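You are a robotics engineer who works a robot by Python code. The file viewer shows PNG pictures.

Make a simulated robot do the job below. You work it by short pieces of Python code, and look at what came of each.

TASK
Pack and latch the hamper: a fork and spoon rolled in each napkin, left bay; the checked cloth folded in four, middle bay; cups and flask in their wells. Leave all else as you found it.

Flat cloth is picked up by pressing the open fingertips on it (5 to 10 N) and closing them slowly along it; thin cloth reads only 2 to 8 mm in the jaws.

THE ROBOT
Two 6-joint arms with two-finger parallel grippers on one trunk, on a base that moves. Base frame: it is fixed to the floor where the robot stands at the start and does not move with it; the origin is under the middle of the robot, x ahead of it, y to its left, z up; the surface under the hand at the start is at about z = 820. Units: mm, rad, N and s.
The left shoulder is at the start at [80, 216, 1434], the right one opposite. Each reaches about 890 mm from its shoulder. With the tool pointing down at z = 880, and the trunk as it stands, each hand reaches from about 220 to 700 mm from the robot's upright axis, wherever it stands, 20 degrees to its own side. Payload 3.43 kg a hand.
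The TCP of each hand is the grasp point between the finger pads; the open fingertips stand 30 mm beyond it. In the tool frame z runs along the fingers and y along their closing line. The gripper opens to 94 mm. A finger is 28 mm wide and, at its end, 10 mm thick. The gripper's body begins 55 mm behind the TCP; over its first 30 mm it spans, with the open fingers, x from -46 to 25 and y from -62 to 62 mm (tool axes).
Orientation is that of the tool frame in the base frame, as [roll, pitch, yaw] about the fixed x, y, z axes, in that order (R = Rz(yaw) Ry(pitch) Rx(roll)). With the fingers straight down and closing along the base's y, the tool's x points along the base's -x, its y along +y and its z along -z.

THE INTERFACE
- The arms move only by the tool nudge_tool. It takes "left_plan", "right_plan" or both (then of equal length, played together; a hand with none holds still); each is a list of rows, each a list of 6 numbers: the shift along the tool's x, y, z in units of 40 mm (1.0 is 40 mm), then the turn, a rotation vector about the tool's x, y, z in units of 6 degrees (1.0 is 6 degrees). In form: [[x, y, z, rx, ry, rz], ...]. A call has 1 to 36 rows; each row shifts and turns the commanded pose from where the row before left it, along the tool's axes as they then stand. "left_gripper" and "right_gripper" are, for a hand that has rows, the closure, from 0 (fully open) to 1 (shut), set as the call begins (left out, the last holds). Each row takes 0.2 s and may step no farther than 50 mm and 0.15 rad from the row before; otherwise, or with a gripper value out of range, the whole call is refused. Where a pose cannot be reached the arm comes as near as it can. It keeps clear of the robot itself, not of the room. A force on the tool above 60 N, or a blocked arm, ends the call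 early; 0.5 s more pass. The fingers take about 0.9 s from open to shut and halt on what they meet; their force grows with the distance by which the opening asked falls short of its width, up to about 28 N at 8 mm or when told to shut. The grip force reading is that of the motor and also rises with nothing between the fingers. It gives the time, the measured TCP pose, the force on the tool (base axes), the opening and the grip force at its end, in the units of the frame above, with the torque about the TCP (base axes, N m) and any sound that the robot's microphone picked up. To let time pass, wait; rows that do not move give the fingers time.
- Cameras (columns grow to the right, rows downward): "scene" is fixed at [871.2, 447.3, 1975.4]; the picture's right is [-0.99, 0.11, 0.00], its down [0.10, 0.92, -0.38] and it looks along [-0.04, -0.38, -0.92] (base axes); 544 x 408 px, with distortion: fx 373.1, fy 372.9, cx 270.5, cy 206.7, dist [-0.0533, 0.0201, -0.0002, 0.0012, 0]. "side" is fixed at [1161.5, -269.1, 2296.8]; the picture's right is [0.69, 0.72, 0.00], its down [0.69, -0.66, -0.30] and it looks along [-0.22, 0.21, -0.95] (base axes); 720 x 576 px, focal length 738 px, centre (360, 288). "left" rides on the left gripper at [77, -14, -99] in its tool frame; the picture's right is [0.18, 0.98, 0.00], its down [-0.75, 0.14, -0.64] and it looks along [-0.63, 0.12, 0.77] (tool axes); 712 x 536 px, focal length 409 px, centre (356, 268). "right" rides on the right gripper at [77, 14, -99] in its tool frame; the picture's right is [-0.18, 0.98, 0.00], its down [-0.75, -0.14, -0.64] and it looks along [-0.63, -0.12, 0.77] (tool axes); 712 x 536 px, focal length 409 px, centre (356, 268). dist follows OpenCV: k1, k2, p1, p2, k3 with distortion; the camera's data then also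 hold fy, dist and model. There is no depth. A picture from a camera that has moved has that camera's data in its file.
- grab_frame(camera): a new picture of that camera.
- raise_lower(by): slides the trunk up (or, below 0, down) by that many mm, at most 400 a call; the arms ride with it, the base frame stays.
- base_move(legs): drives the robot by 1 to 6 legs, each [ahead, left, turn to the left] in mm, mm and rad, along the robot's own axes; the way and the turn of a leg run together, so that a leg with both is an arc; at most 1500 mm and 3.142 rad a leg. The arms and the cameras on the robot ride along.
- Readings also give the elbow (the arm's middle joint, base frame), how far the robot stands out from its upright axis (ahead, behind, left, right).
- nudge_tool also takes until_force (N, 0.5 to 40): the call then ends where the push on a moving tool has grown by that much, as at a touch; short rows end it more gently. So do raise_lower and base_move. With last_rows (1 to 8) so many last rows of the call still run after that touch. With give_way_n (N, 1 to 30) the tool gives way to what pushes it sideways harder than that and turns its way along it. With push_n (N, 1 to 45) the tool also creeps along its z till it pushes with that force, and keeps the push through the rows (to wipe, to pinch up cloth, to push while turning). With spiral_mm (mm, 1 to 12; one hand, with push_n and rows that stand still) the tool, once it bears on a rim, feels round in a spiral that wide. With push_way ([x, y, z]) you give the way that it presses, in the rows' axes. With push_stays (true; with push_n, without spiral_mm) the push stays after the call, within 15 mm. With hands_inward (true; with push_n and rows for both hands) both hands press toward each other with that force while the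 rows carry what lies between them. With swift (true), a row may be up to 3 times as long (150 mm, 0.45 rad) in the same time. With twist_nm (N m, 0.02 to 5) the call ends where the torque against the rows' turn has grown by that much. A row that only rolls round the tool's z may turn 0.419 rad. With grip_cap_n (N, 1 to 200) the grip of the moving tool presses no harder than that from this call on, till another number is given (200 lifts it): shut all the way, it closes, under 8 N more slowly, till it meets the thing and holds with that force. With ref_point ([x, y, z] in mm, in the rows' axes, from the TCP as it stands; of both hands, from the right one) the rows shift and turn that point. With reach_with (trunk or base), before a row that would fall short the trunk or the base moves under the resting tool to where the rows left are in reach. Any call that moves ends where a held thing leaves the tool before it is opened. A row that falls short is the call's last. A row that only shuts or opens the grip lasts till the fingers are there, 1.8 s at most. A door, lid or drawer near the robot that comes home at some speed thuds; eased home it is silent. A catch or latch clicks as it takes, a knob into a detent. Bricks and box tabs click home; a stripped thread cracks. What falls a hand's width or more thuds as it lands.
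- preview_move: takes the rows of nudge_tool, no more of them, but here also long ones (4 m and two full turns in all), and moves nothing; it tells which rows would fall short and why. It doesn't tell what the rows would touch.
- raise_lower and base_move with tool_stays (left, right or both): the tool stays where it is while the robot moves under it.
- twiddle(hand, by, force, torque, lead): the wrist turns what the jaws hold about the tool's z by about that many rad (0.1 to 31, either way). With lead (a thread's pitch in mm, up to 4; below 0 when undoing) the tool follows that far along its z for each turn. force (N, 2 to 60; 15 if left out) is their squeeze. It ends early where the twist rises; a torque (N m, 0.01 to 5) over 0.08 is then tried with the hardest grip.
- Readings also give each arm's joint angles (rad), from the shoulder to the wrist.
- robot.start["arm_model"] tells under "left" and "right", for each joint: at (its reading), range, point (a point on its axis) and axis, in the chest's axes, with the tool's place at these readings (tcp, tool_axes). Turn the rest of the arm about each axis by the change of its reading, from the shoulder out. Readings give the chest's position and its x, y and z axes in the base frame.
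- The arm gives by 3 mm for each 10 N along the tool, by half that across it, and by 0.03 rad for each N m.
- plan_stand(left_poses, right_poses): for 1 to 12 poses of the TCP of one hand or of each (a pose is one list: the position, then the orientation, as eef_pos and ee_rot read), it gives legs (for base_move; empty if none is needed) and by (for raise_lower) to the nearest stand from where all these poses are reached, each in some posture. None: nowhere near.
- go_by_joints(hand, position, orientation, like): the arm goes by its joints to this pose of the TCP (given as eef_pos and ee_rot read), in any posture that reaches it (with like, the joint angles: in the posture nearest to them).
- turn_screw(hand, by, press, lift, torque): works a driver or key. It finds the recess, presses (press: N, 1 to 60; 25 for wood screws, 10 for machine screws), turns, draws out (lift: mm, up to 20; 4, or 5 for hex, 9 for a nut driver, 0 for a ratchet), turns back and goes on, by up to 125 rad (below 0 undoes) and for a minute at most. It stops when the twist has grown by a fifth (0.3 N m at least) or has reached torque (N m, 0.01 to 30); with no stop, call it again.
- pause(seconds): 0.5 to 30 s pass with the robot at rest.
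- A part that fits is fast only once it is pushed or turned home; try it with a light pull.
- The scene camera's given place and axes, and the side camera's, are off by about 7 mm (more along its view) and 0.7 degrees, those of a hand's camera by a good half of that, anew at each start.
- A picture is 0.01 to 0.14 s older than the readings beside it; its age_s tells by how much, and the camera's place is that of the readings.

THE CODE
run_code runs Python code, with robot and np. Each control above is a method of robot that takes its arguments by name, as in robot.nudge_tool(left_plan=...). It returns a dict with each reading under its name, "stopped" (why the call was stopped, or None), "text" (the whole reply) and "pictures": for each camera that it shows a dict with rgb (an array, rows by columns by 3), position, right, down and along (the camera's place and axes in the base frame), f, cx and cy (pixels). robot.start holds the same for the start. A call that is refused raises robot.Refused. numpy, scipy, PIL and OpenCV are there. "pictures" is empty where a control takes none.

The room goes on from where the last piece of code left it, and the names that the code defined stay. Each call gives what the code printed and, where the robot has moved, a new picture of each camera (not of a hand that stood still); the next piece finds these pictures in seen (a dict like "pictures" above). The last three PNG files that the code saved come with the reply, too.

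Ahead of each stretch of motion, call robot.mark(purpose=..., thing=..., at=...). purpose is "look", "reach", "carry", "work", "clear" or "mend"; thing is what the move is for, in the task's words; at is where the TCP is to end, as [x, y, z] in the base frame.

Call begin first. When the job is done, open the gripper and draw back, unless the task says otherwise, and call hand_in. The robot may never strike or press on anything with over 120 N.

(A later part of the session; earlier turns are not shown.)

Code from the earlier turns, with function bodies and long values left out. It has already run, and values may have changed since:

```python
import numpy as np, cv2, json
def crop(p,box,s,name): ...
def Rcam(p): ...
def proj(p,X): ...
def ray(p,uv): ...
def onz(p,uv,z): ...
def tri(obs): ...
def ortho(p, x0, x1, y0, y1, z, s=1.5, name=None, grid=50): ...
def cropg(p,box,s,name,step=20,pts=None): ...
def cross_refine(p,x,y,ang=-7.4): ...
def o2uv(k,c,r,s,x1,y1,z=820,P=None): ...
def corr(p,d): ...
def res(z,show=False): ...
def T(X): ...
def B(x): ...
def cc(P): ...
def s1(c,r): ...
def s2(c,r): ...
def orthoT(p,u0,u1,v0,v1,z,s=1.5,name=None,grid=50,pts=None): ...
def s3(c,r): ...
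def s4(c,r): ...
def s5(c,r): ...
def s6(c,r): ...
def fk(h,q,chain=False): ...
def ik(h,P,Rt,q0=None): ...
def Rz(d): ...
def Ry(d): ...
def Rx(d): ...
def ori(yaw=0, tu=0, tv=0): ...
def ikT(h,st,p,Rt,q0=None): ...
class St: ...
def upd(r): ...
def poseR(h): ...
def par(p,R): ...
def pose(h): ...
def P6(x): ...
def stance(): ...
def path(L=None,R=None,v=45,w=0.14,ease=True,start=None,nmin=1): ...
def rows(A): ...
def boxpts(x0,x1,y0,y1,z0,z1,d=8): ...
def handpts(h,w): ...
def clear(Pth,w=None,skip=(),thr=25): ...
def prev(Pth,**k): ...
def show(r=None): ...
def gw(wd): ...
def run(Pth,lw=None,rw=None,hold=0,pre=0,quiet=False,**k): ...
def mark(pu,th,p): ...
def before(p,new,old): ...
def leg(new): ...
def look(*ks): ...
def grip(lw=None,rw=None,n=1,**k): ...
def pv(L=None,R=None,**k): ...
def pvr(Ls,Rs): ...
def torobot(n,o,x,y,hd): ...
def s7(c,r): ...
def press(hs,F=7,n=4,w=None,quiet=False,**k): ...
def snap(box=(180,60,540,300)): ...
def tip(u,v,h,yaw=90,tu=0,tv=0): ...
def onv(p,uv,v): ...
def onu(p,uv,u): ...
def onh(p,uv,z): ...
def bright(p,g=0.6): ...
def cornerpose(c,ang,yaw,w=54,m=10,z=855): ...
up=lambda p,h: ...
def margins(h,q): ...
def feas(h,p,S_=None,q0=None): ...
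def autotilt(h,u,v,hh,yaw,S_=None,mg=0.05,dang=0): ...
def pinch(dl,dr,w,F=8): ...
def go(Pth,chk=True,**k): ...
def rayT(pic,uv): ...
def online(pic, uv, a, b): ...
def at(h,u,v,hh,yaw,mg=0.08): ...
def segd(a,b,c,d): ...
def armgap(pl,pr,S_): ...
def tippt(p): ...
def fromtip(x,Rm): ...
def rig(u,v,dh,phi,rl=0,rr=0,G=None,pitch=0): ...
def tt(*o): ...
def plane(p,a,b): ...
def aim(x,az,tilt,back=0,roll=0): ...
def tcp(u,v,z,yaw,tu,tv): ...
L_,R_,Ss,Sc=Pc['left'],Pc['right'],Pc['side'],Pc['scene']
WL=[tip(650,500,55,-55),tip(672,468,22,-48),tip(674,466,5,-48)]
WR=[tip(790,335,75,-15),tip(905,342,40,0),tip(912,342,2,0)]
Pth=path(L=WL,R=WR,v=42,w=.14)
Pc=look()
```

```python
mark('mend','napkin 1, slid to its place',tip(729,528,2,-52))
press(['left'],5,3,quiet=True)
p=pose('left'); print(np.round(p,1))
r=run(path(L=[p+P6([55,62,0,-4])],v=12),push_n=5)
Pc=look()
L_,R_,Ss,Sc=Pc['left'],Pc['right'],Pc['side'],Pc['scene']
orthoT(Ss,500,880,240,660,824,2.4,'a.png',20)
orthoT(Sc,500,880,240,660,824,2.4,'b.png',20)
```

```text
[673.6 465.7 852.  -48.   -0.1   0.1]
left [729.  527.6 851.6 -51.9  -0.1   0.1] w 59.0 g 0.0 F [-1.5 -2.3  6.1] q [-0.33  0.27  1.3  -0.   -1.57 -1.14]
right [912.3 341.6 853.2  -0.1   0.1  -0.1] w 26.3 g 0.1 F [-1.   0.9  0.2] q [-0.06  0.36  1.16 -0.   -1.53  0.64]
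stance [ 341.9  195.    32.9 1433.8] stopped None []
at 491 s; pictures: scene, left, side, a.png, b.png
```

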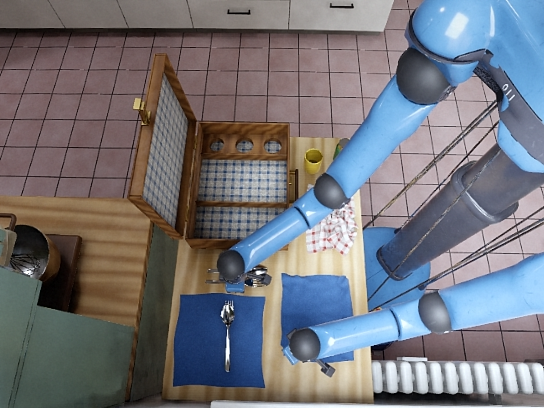

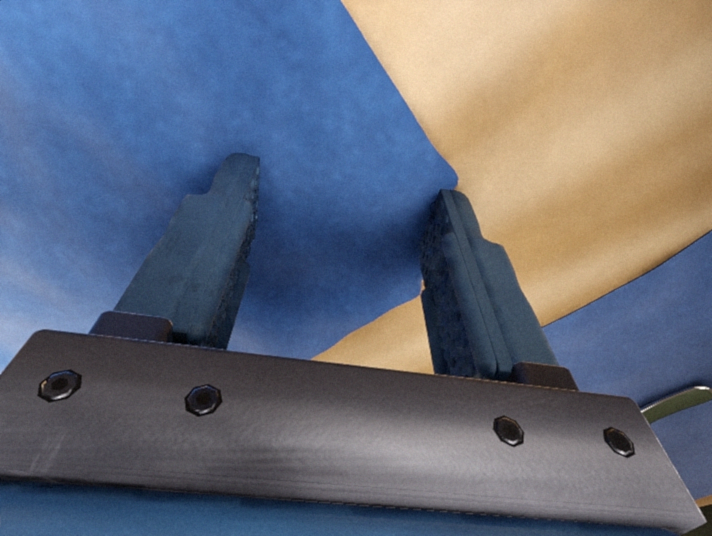

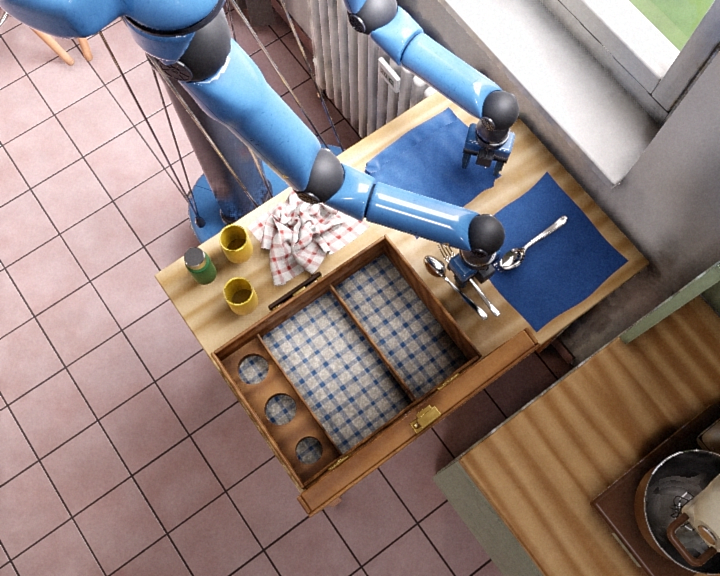

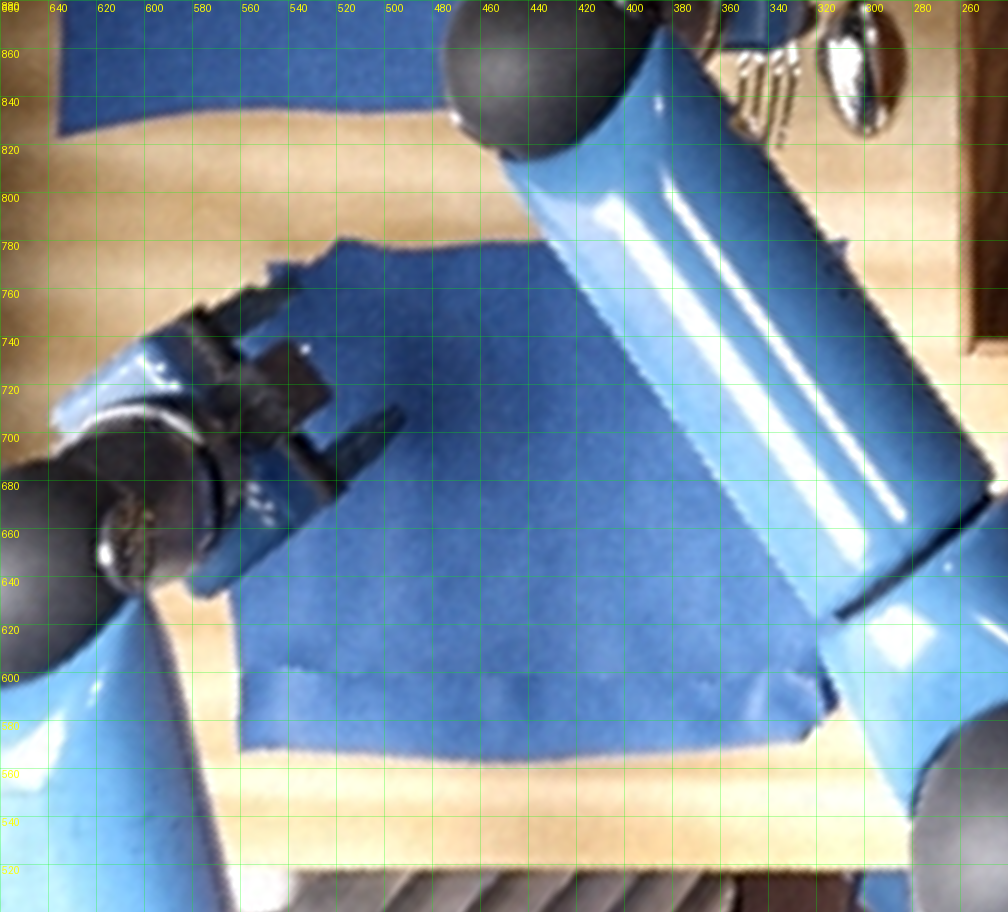

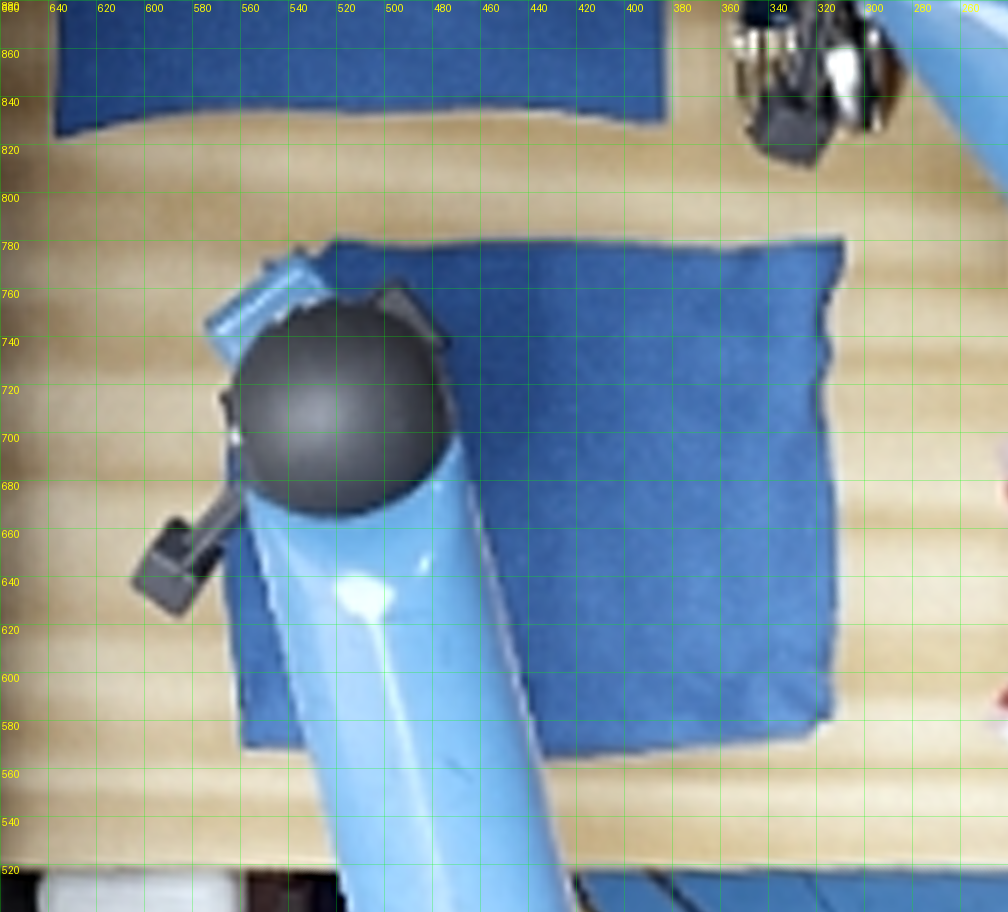

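```python
r=grip(rw=0,grip_cap_n=22)
WR=[tip(905,345,28,3),tip(770,385,48,48),tip(645,435,26,87),tip(634,440,4,90)]
WL=[tip(725,532,30,-54),tip(680,565,70,-62),tip(625,588,80,-72),tip(615,590,80,-75)]
Pth=path(L=WL,R=WR,v=38,w=.14); prev(Pth,w={'left':20})
print([armgap(a,b,stance())[0] for a,b in zip(Pth['left'],Pth['right'])])
mark('carry','fork onto napkin 1',WR[-1])
if r['right_width']>5: r=go(Pth,lw=24,hold=1)
Pc=look()
orthoT(Pc['right'],560,720,290,480,830,5,'a.png',10)
```

```text
left [728.9 527.4 851.6 -51.9  -0.1   0.1] w 59.4 g 0.1 F [-1.3 -2.1  5.6] q [-0.33  0.27  1.3  -0.   -1.57 -1.14]
right [912.3 341.5 853.1  -0.1   0.2  -0.1] w 9.7 g 22.1 F [-2.1  0.9  0.7] q [-0.06  0.36  1.16 -0.   -1.53  0.64]
stance [ 341.7  194.8   32.8 1433.8] stopped None []
rows 14 | every row is in reach
clear {('left', 'finger', 'table'): (1, 0), ('right', 'finger', 'table'): (3, 0)}
[258, 258, 254, 245, 235, 225, 215, 205, 196, 186, 177, 167, 156, 150, 151]
left [614.9 590.9 928.6 -75.1   0.1   0. ] w 23.4 g 0.0 F [ 0.7 -2.3  0. ] q [-0.09  0.04  1.84  0.   -1.88 -1.8 ]
right [634.2 440.5 855.3  90.1  -0.1   0.2] w 9.7 g 21.2 F [-1.5  0.6  1.1] q [-0.72  0.11  1.52  0.   -1.63 -0.28]
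stance [ 342.8  195.4   32.8 1433.7] stopped None []
at 496 s; pictures: scene, right, left, side, a.png
```

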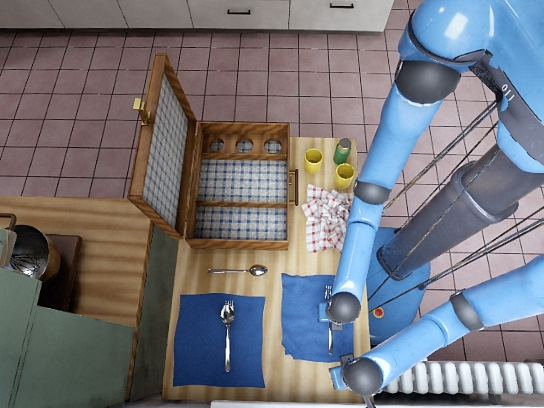

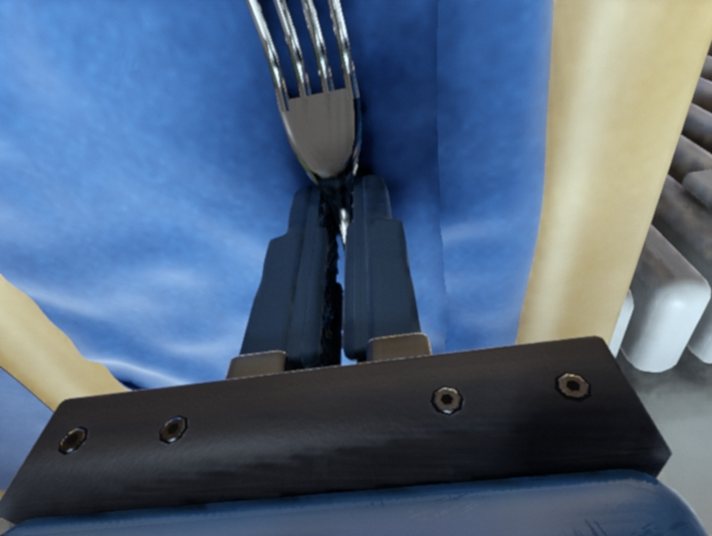

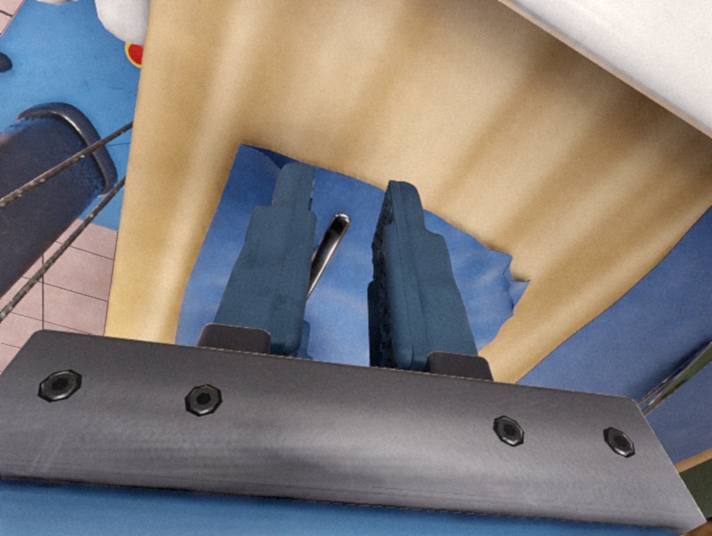

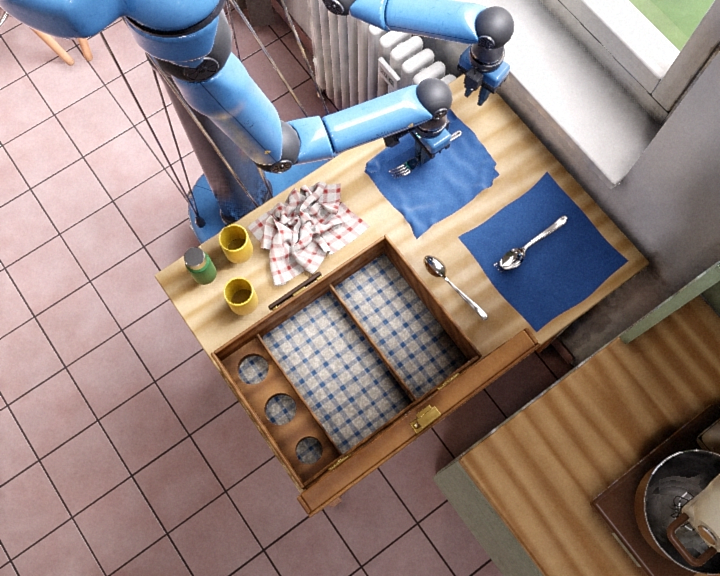

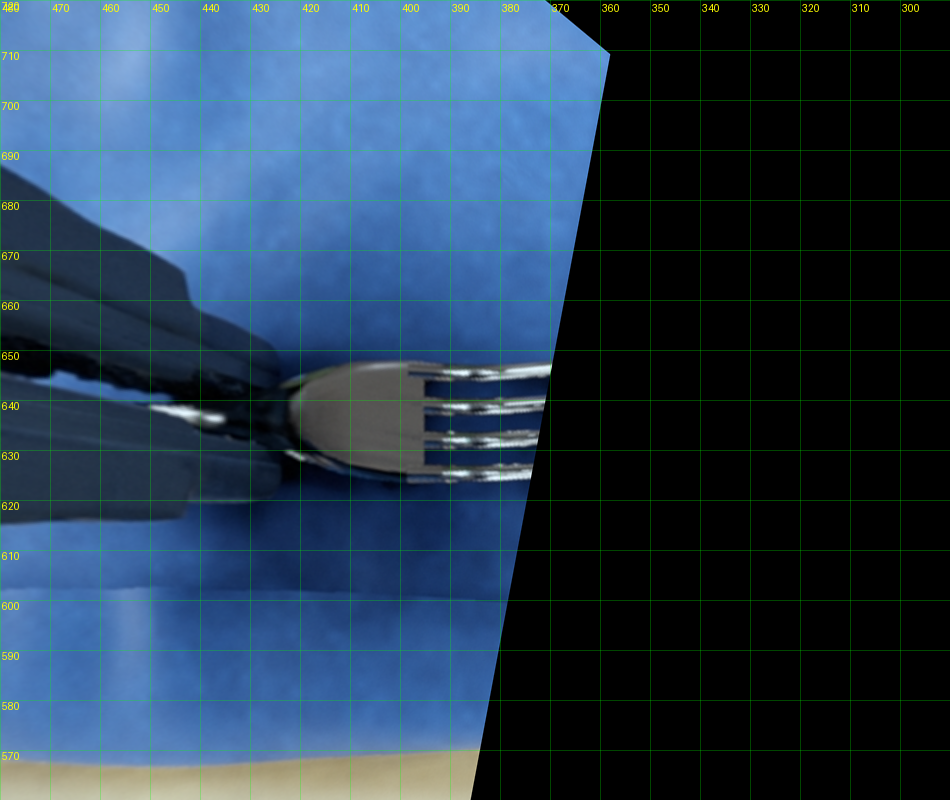

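```python
L_,R_,Ss,Sc=Pc['left'],Pc['right'],Pc['side'],Pc['scene']
orthoT(L_,560,800,480,600,823,4,'a.png',10)
orthoT(Ss,560,720,290,420,823,6,'b.png',10)
orthoT(Ss,800,1040,270,340,826,4.5,'c.png',10)
print(tt((L_,(342,214)),(Ss,(461.5,131.5))))
```

```text
(array([633.1, 544.5, 824.4]), array([1.7, 1.7]))
at 496 s; pictures: a.png, b.png, c.png
```

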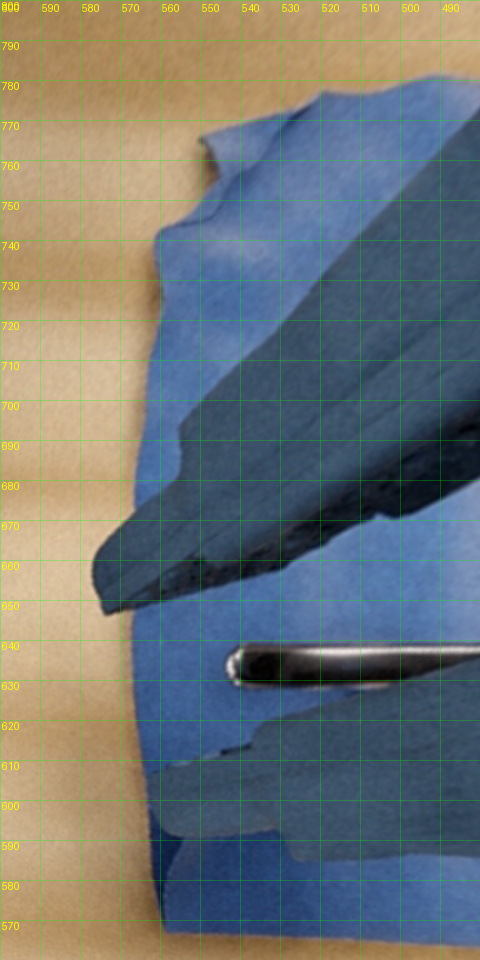

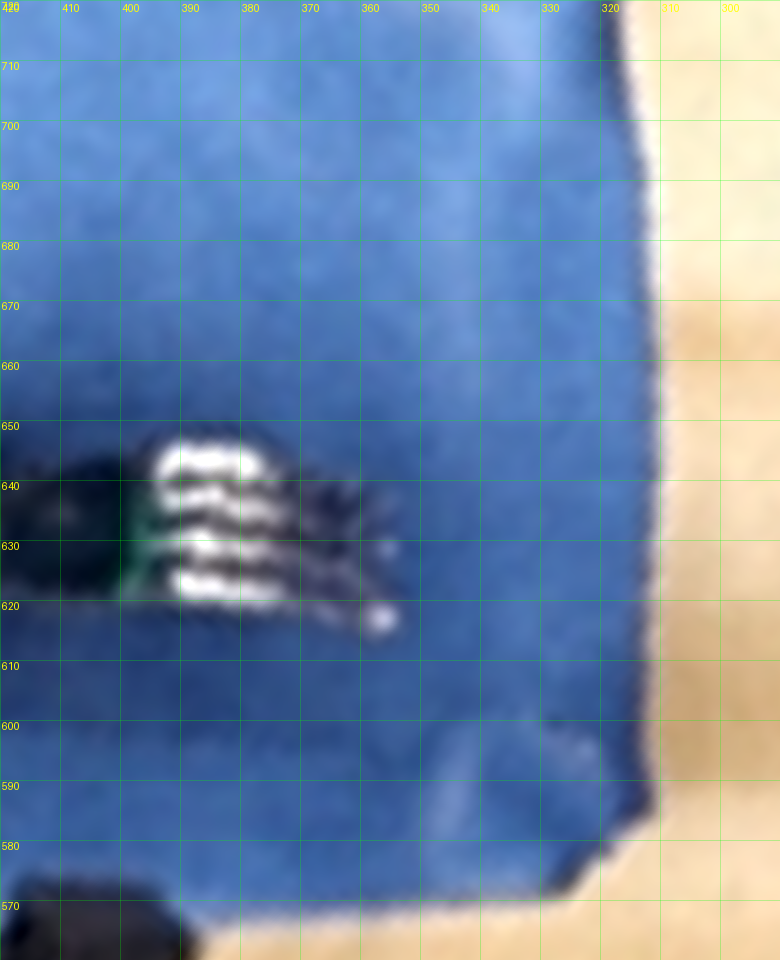

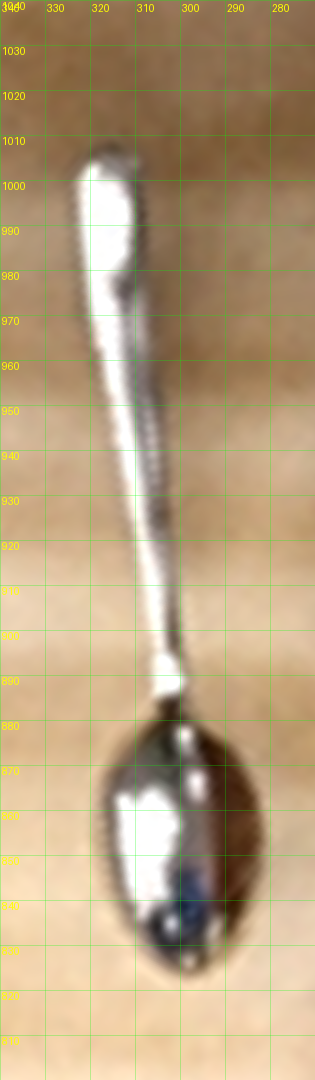

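```python
WR=[tip(636,438,32,88),tip(770,375,62,45),tip(895,308,38,5,0,-3),tip(903,303.5,1.3,3,0,-3)]
Pth=path(R=WR,v=42,w=.14); prev(Pth,w={'right':24})
mark('reach','spoon for napkin 1',WR[-1])
r=go(Pth,rw=24,pre=2,hold=1,grip_cap_n=200)
Pc=look()
orthoT(Pc['side'],560,720,290,600,823,3.3,'b.png',10)
```

```text
rows 14 | every row is in reach
clear {('right', 'finger', 'table'): (1, 14), ('right', 'body', 'hamL'): (9, 14)}
left [614.6 590.9 928.7 -75.1   0.1   0. ] w 23.4 g 0.0 F [ 0.6 -2.3 -0.1] q [-0.09  0.04  1.84  0.   -1.88 -1.8 ]
right [903.1 304.6 852.9   2.9  -0.2  -3. ] w 23.8 g 0.2 F [-0.4  0.9  1. ] q [-0.03  0.29  1.27 -0.04 -1.6   0.55]
stance [ 342.   195.6   32.8 1433.8] stopped None []
at 500 s; pictures: scene, right, side, b.png
```

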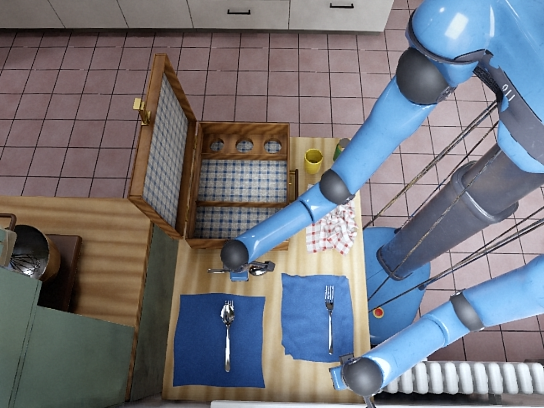

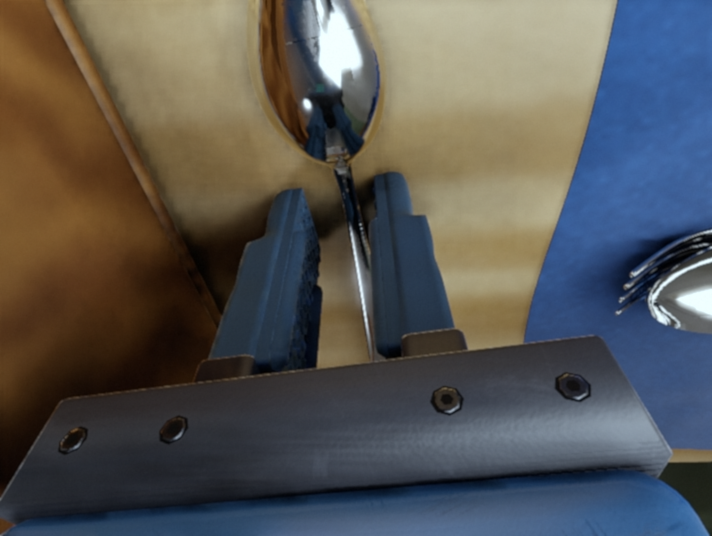

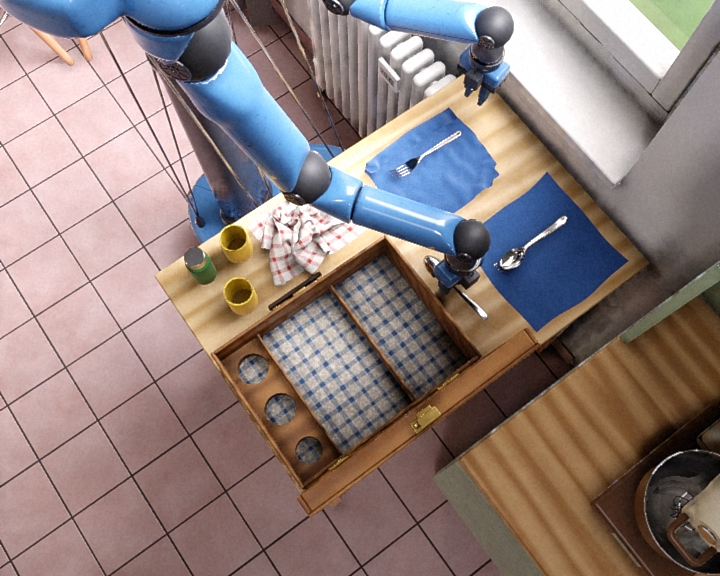

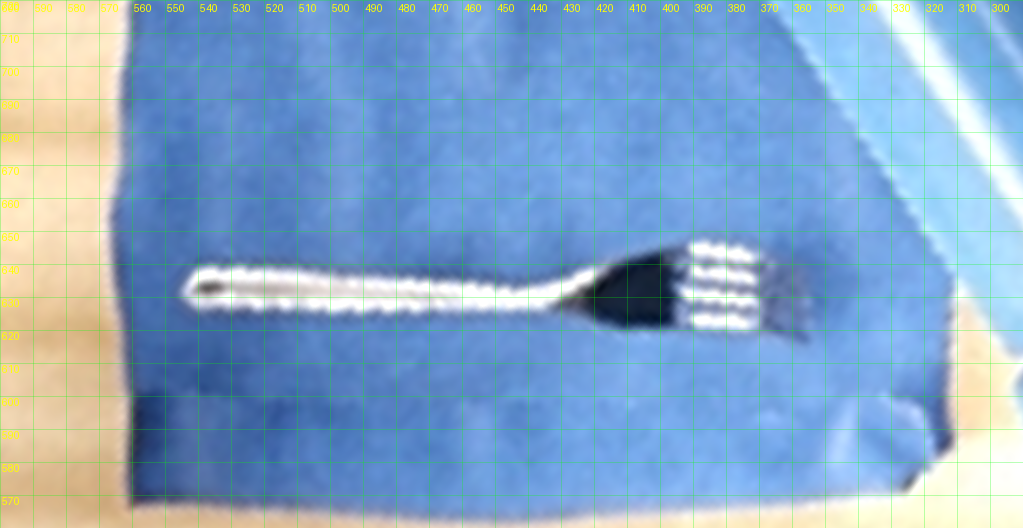

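```python
r=run(path(R=[pose('right')+P6([0,-.7,-1.6])]),rw=0,hold=3,grip_cap_n=22)
r=grip(rw=0,grip_cap_n=22) if r['right_grip_force']<10 else r
WR=[tip(898,308,28,5,0,-2),tip(770,378,52,48),tip(650,428,36,87),tip(642,433.5,19,90)]
Pth=path(R=WR,v=34,w=.13)
mark('carry','spoon onto napkin 1',WR[-1])
if r['right_width']>3: r=go(Pth,hold=1)
Pc=look()
orthoT(Pc['side'],560,720,290,600,830,3.3,'b.png',10)
```

```text
left [614.8 590.8 928.6 -75.1   0.1   0. ] w 23.4 g 0.2 F [ 0.5 -2.4 -0.1] q [-0.09  0.04  1.84  0.   -1.88 -1.8 ]
right [903.4 303.8 851.3   3.   -0.2  -3.1] w 5.8 g 25.6 F [-0.5  2.2  0.7] q [-0.02  0.29  1.26 -0.04 -1.59  0.55]
stance [ 342.3  195.5   32.8 1433.7] stopped None []
left [614.9 590.9 928.6 -75.1   0.1   0. ] w 23.4 g 0.1 F [ 0.6 -2.3  0. ] q [-0.09  0.04  1.84  0.   -1.88 -1.8 ]
right [641.3 434.  868.9  90.1   0.3   0.3] w 5.8 g 25.2 F [-0.3  0.1  1.2] q [-0.7   0.1   1.58 -0.   -1.67 -0.3 ]
stance [ 342.3  195.5   32.8 1433.8] stopped None []
at 505 s; pictures: scene, right, side, b.png
```

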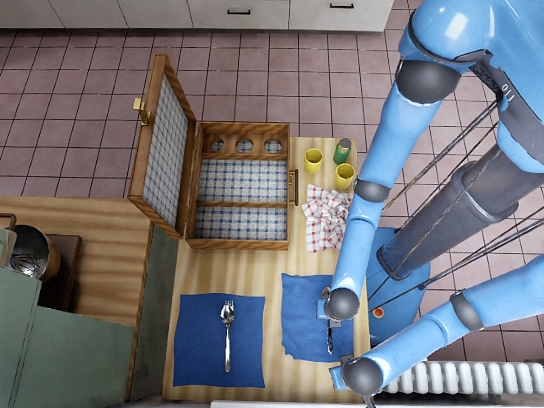

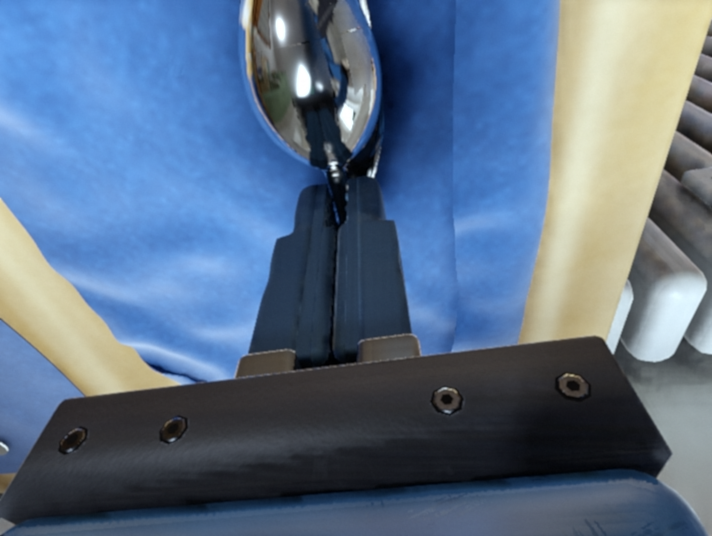

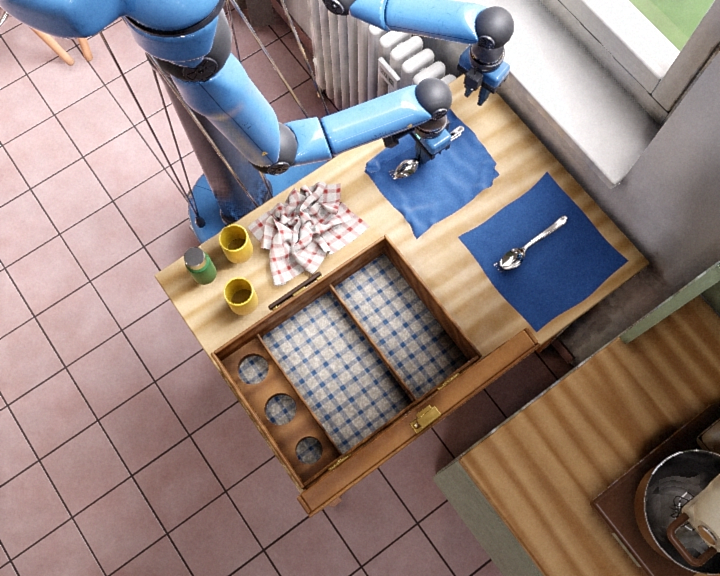

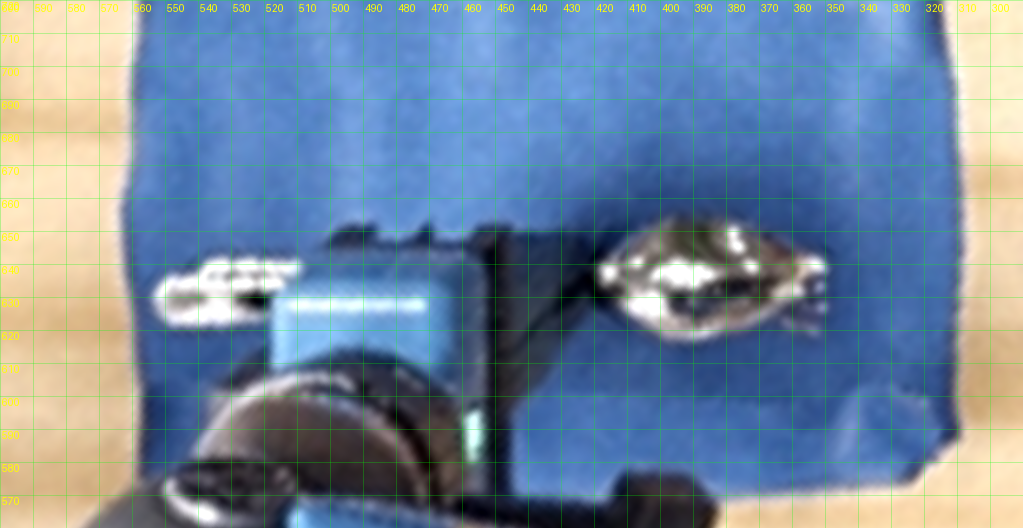

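```python
r=run(path(R=[pose('right')+P6([0,0,-2])]),quiet=True)
WR=[tip(641,430,42,90),tip(610,365,50,90),tip(588,335,24,90)]
WL=[tip(612,585,76,-77),tip(598,560,55,-86),tip(588,545,24,-90)]
Pth=path(L=WL,R=WR,v=30,w=.14); prev(Pth,w={'left':36,'right':36})
mark('reach','near edge of napkin 1',WR[-1])
r=go(Pth,rw=34,lw=34,pre=2,grip_cap_n=200)
Pc=look()
L_,R_,Ss,Sc=Pc['left'],Pc['right'],Pc['side'],Pc['scene']
orthoT(L_,520,700,440,600,824,5,'a.png',10)
orthoT(R_,520,700,280,440,824,5,'b.png',10)
orthoT(Ss,520,720,290,600,826,3.3,'c.png',10)
```

```text
rows 7 | every row is in reach
clear {('right', 'finger', 'table'): (17, 0), ('left', 'cam', 'sill'): (19, 7), ('left', 'finger', 'table'): (24, 7)}
left [588.2 544.5 875.4 -90.1  -0.2   0.1] w 34.6 g 0.0 F [-1.1 -0.6  0.2] q [-0.18 -0.1   1.82 -0.   -1.72 -1.97]
right [588.  334.4 875.4  89.9  -0.2  -0.2] w 33.8 g 0.1 F [-0.1  2.5  1.1] q [-0.78 -0.2   1.92  0.   -1.72 -0.22]
stance [ 342.4  195.7   32.8 1433.8] stopped None []
at 508 s; pictures: scene, right, left, side, a.png, b.png, c.png
```

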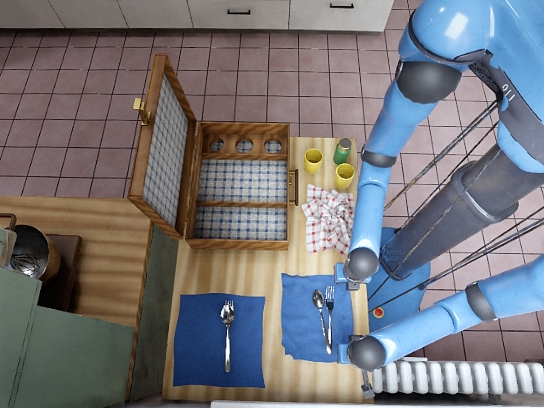

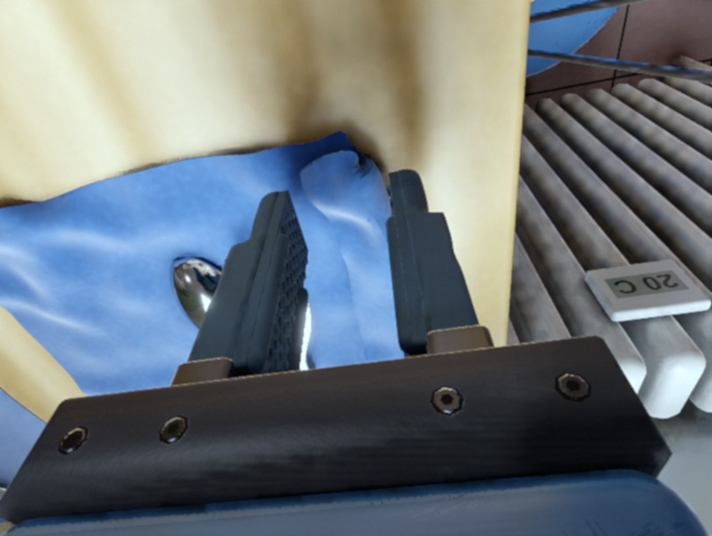

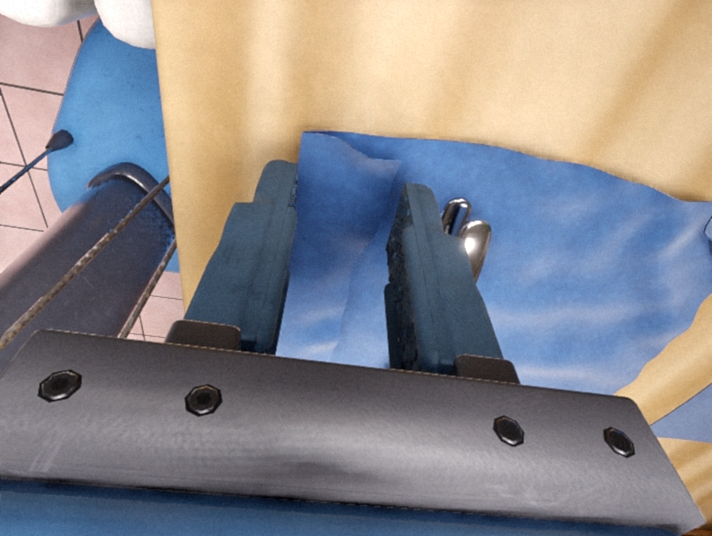

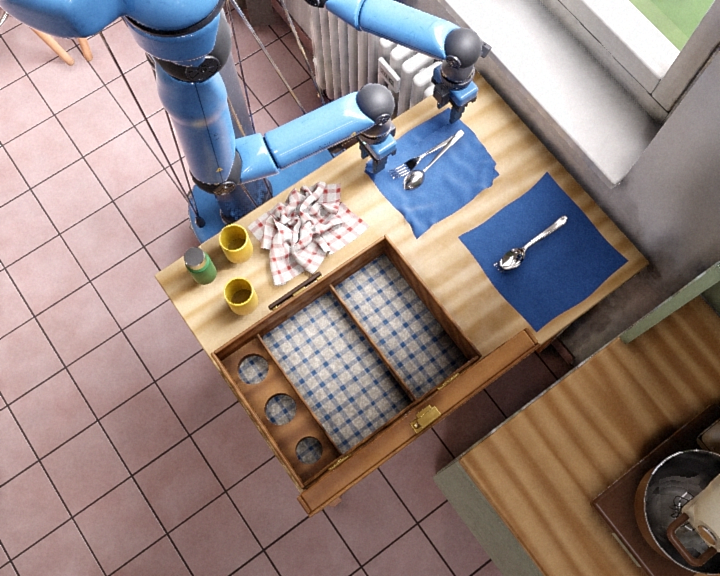

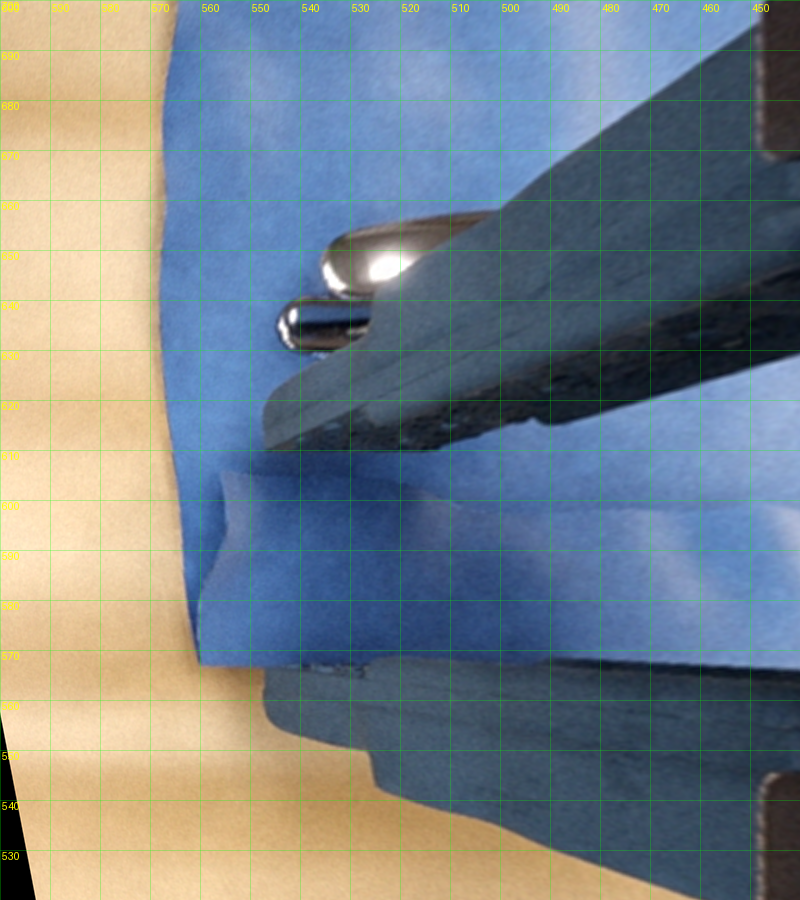

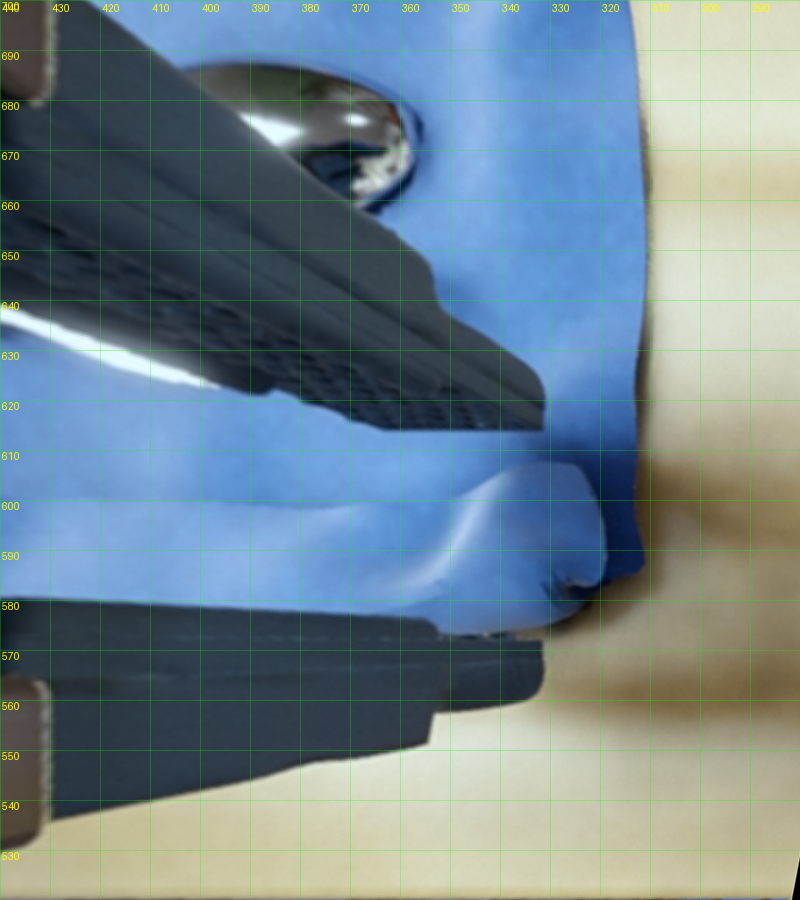

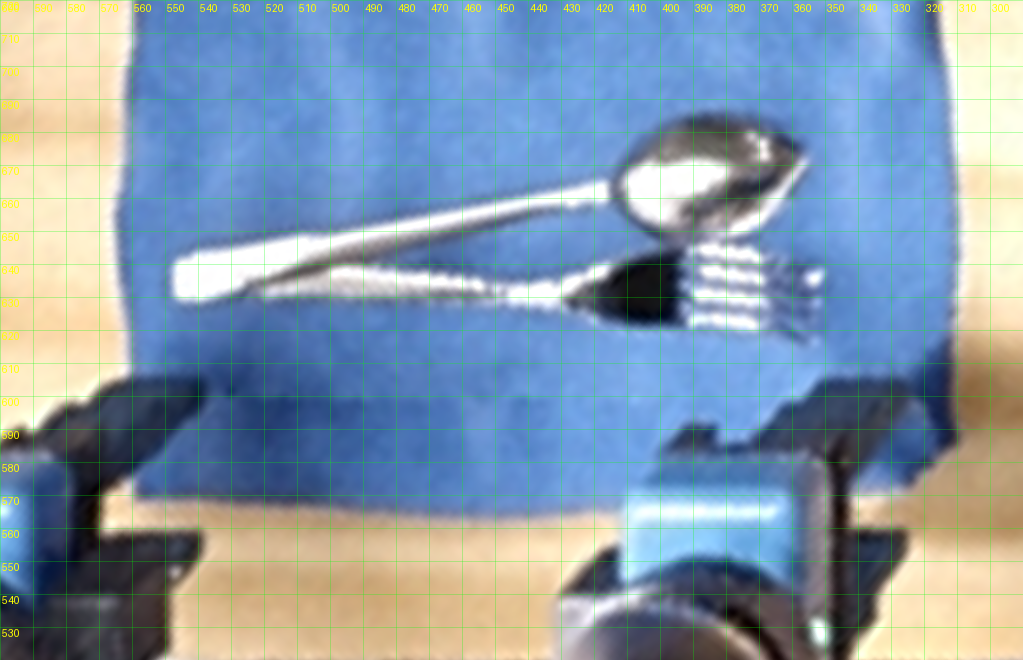

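```python
def stroke(v,yaw): return [tip(592,v,14,yaw,-10),tip(591,v,7,yaw,-12),tip(574,v,7,yaw,-12),tip(550,v,7.5,yaw,-12),tip(526,v,8,yaw,-12),tip(520,v,28,yaw,-12)]
Pth=path(L=stroke(543,-90),R=stroke(332,90),v=14,w=.1); prev(Pth,w={'left':36,'right':36})
mark('work','hem of napkin 1, brushed open',stroke(332,90)[-2])
r=go(Pth,lw=37,rw=37)
Pc=look()
L_,R_,Ss,Sc=Pc['left'],Pc['right'],Pc['side'],Pc['scene']
orthoT(Ss,500,800,280,600,824,3.2,'c.png',10)
```

```text
rows 10 | every row is in reach
clear {('left', 'finger', 'table'): (2, 5), ('left', 'cam', 'sill'): (18, 2), ('right', 'finger', 'table'): (2, 5), ('left', 'finger', 'radiator'): (12, 5)}
left [526.  542.7 878.3 -89.7 -11.9  -0.1] w 37.4 g 0.0 F [-0.3 -0.6  0.3] q [-0.15 -0.15  1.87 -0.09 -1.9  -2.  ]
right [526.7 331.9 878.2  90.2 -11.9  -0. ] w 36.7 g 0.1 F [-1.1  0.8  0.2] q [-0.84 -0.22  1.93  0.21 -1.74 -0.12]
stance [ 342.4  195.5   32.8 1433.7] stopped None []
at 510 s; pictures: scene, right, left, side, c.png
```

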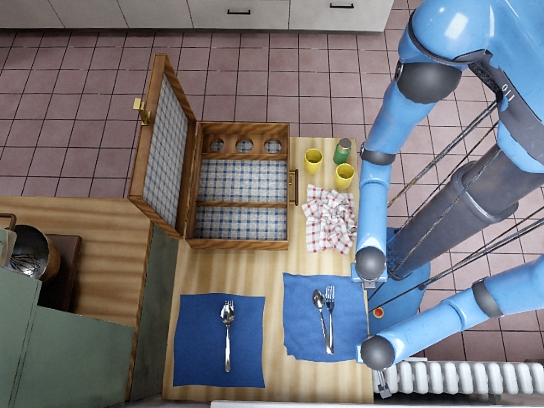

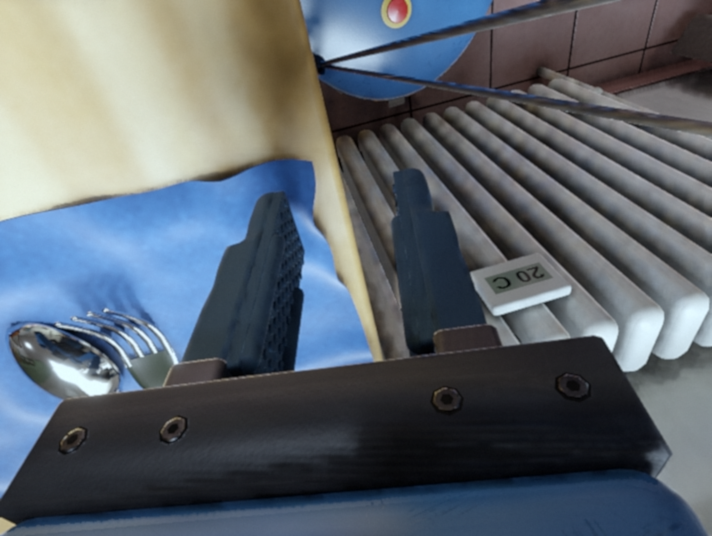

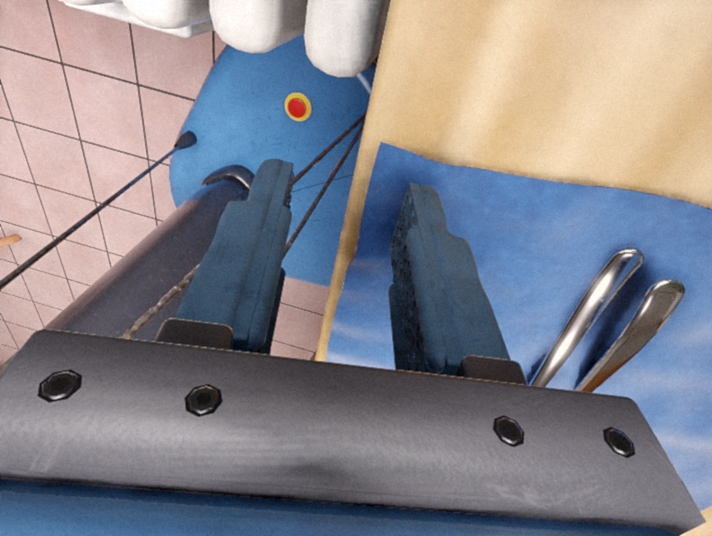

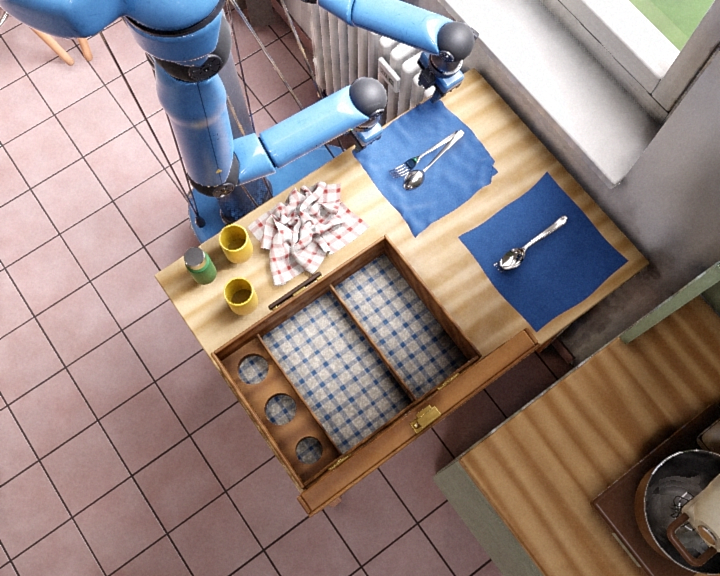

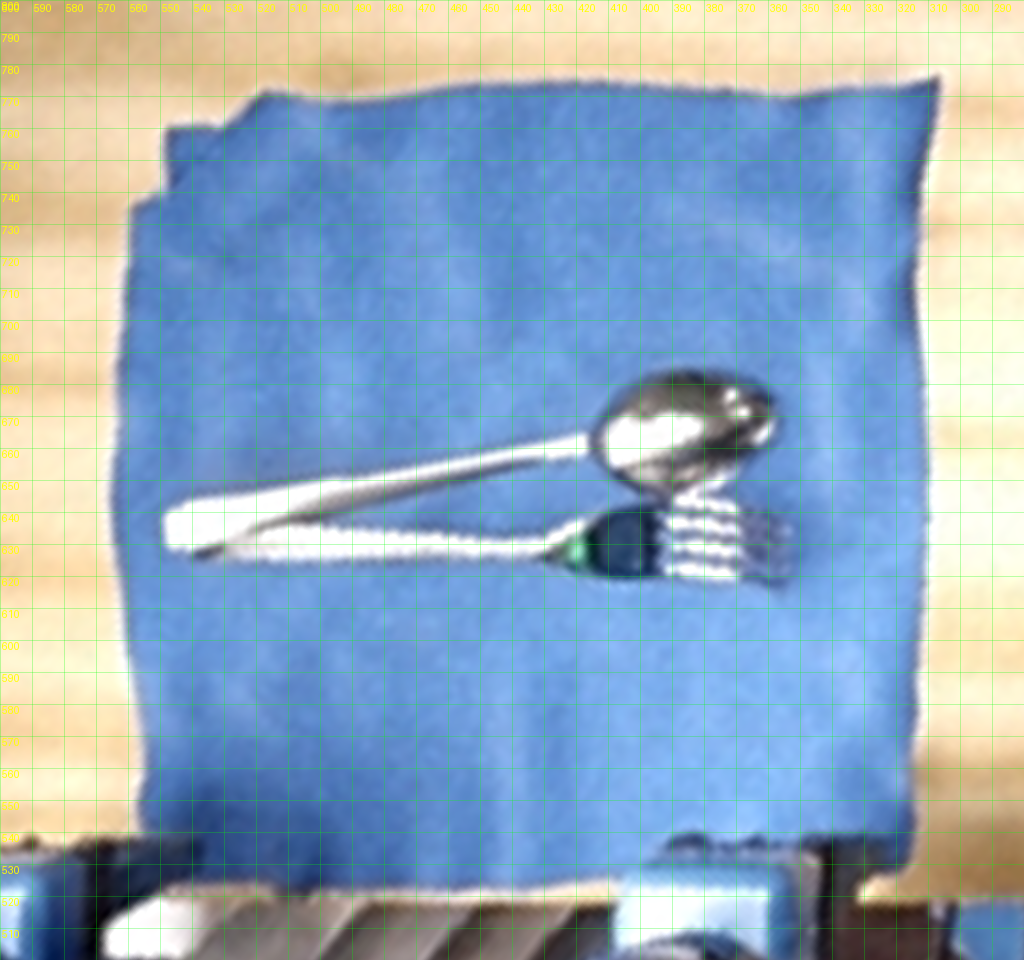

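```python
print(tt((R_,(12,326)),(Ss,(406,189))), tt((L_,(672,284)),(Ss,(463,131))), tt((L_,(634,251)),(Ss,(459,131.5))))
WL=[tip(560,520,48,-88,-6),tip(645,460,42,-83),tip(657.5,451,22,-82.3)]
Pth=path(L=WL,v=34); prev(Pth,w={'left':22})
mark('mend','spoon on napkin 1',tip(657.5,451,3.5,-82.3))
r=go(Pth,lw=20,hold=1)
Pc=look()
L_,R_,Ss,Sc=Pc['left'],Pc['right'],Pc['side'],Pc['scene']
orthoT(L_,600,720,400,560,831,6,'a.png',10)
```

```text
(array([674.6, 358.1, 823.8]), array([1.3, 1.3])) (array([641.2, 542.1, 839.1]), array([0., 0.])) (array([631.4, 542.1, 822.9]), array([0.9, 0.9]))
rows 7 | every row is in reach
clear {('left', 'finger', 'table'): (22, 7), ('left', 'cam', 'sill'): (22, 0)}
left [656.6 450.6 872.8 -82.6   0.   -0.2] w 19.4 g 0.1 F [-1.6 -1.7  2.4] q [-0.49  0.02  1.68  0.   -1.7  -1.53]
right [526.6 332.1 878.1  90.2 -11.9  -0. ] w 36.7 g 0.0 F [-1.   0.9  0.1] q [-0.84 -0.22  1.92  0.21 -1.74 -0.12]
stance [ 342.   195.6   32.9 1433.7] stopped None []
at 512 s; pictures: scene, left, side, a.png
```

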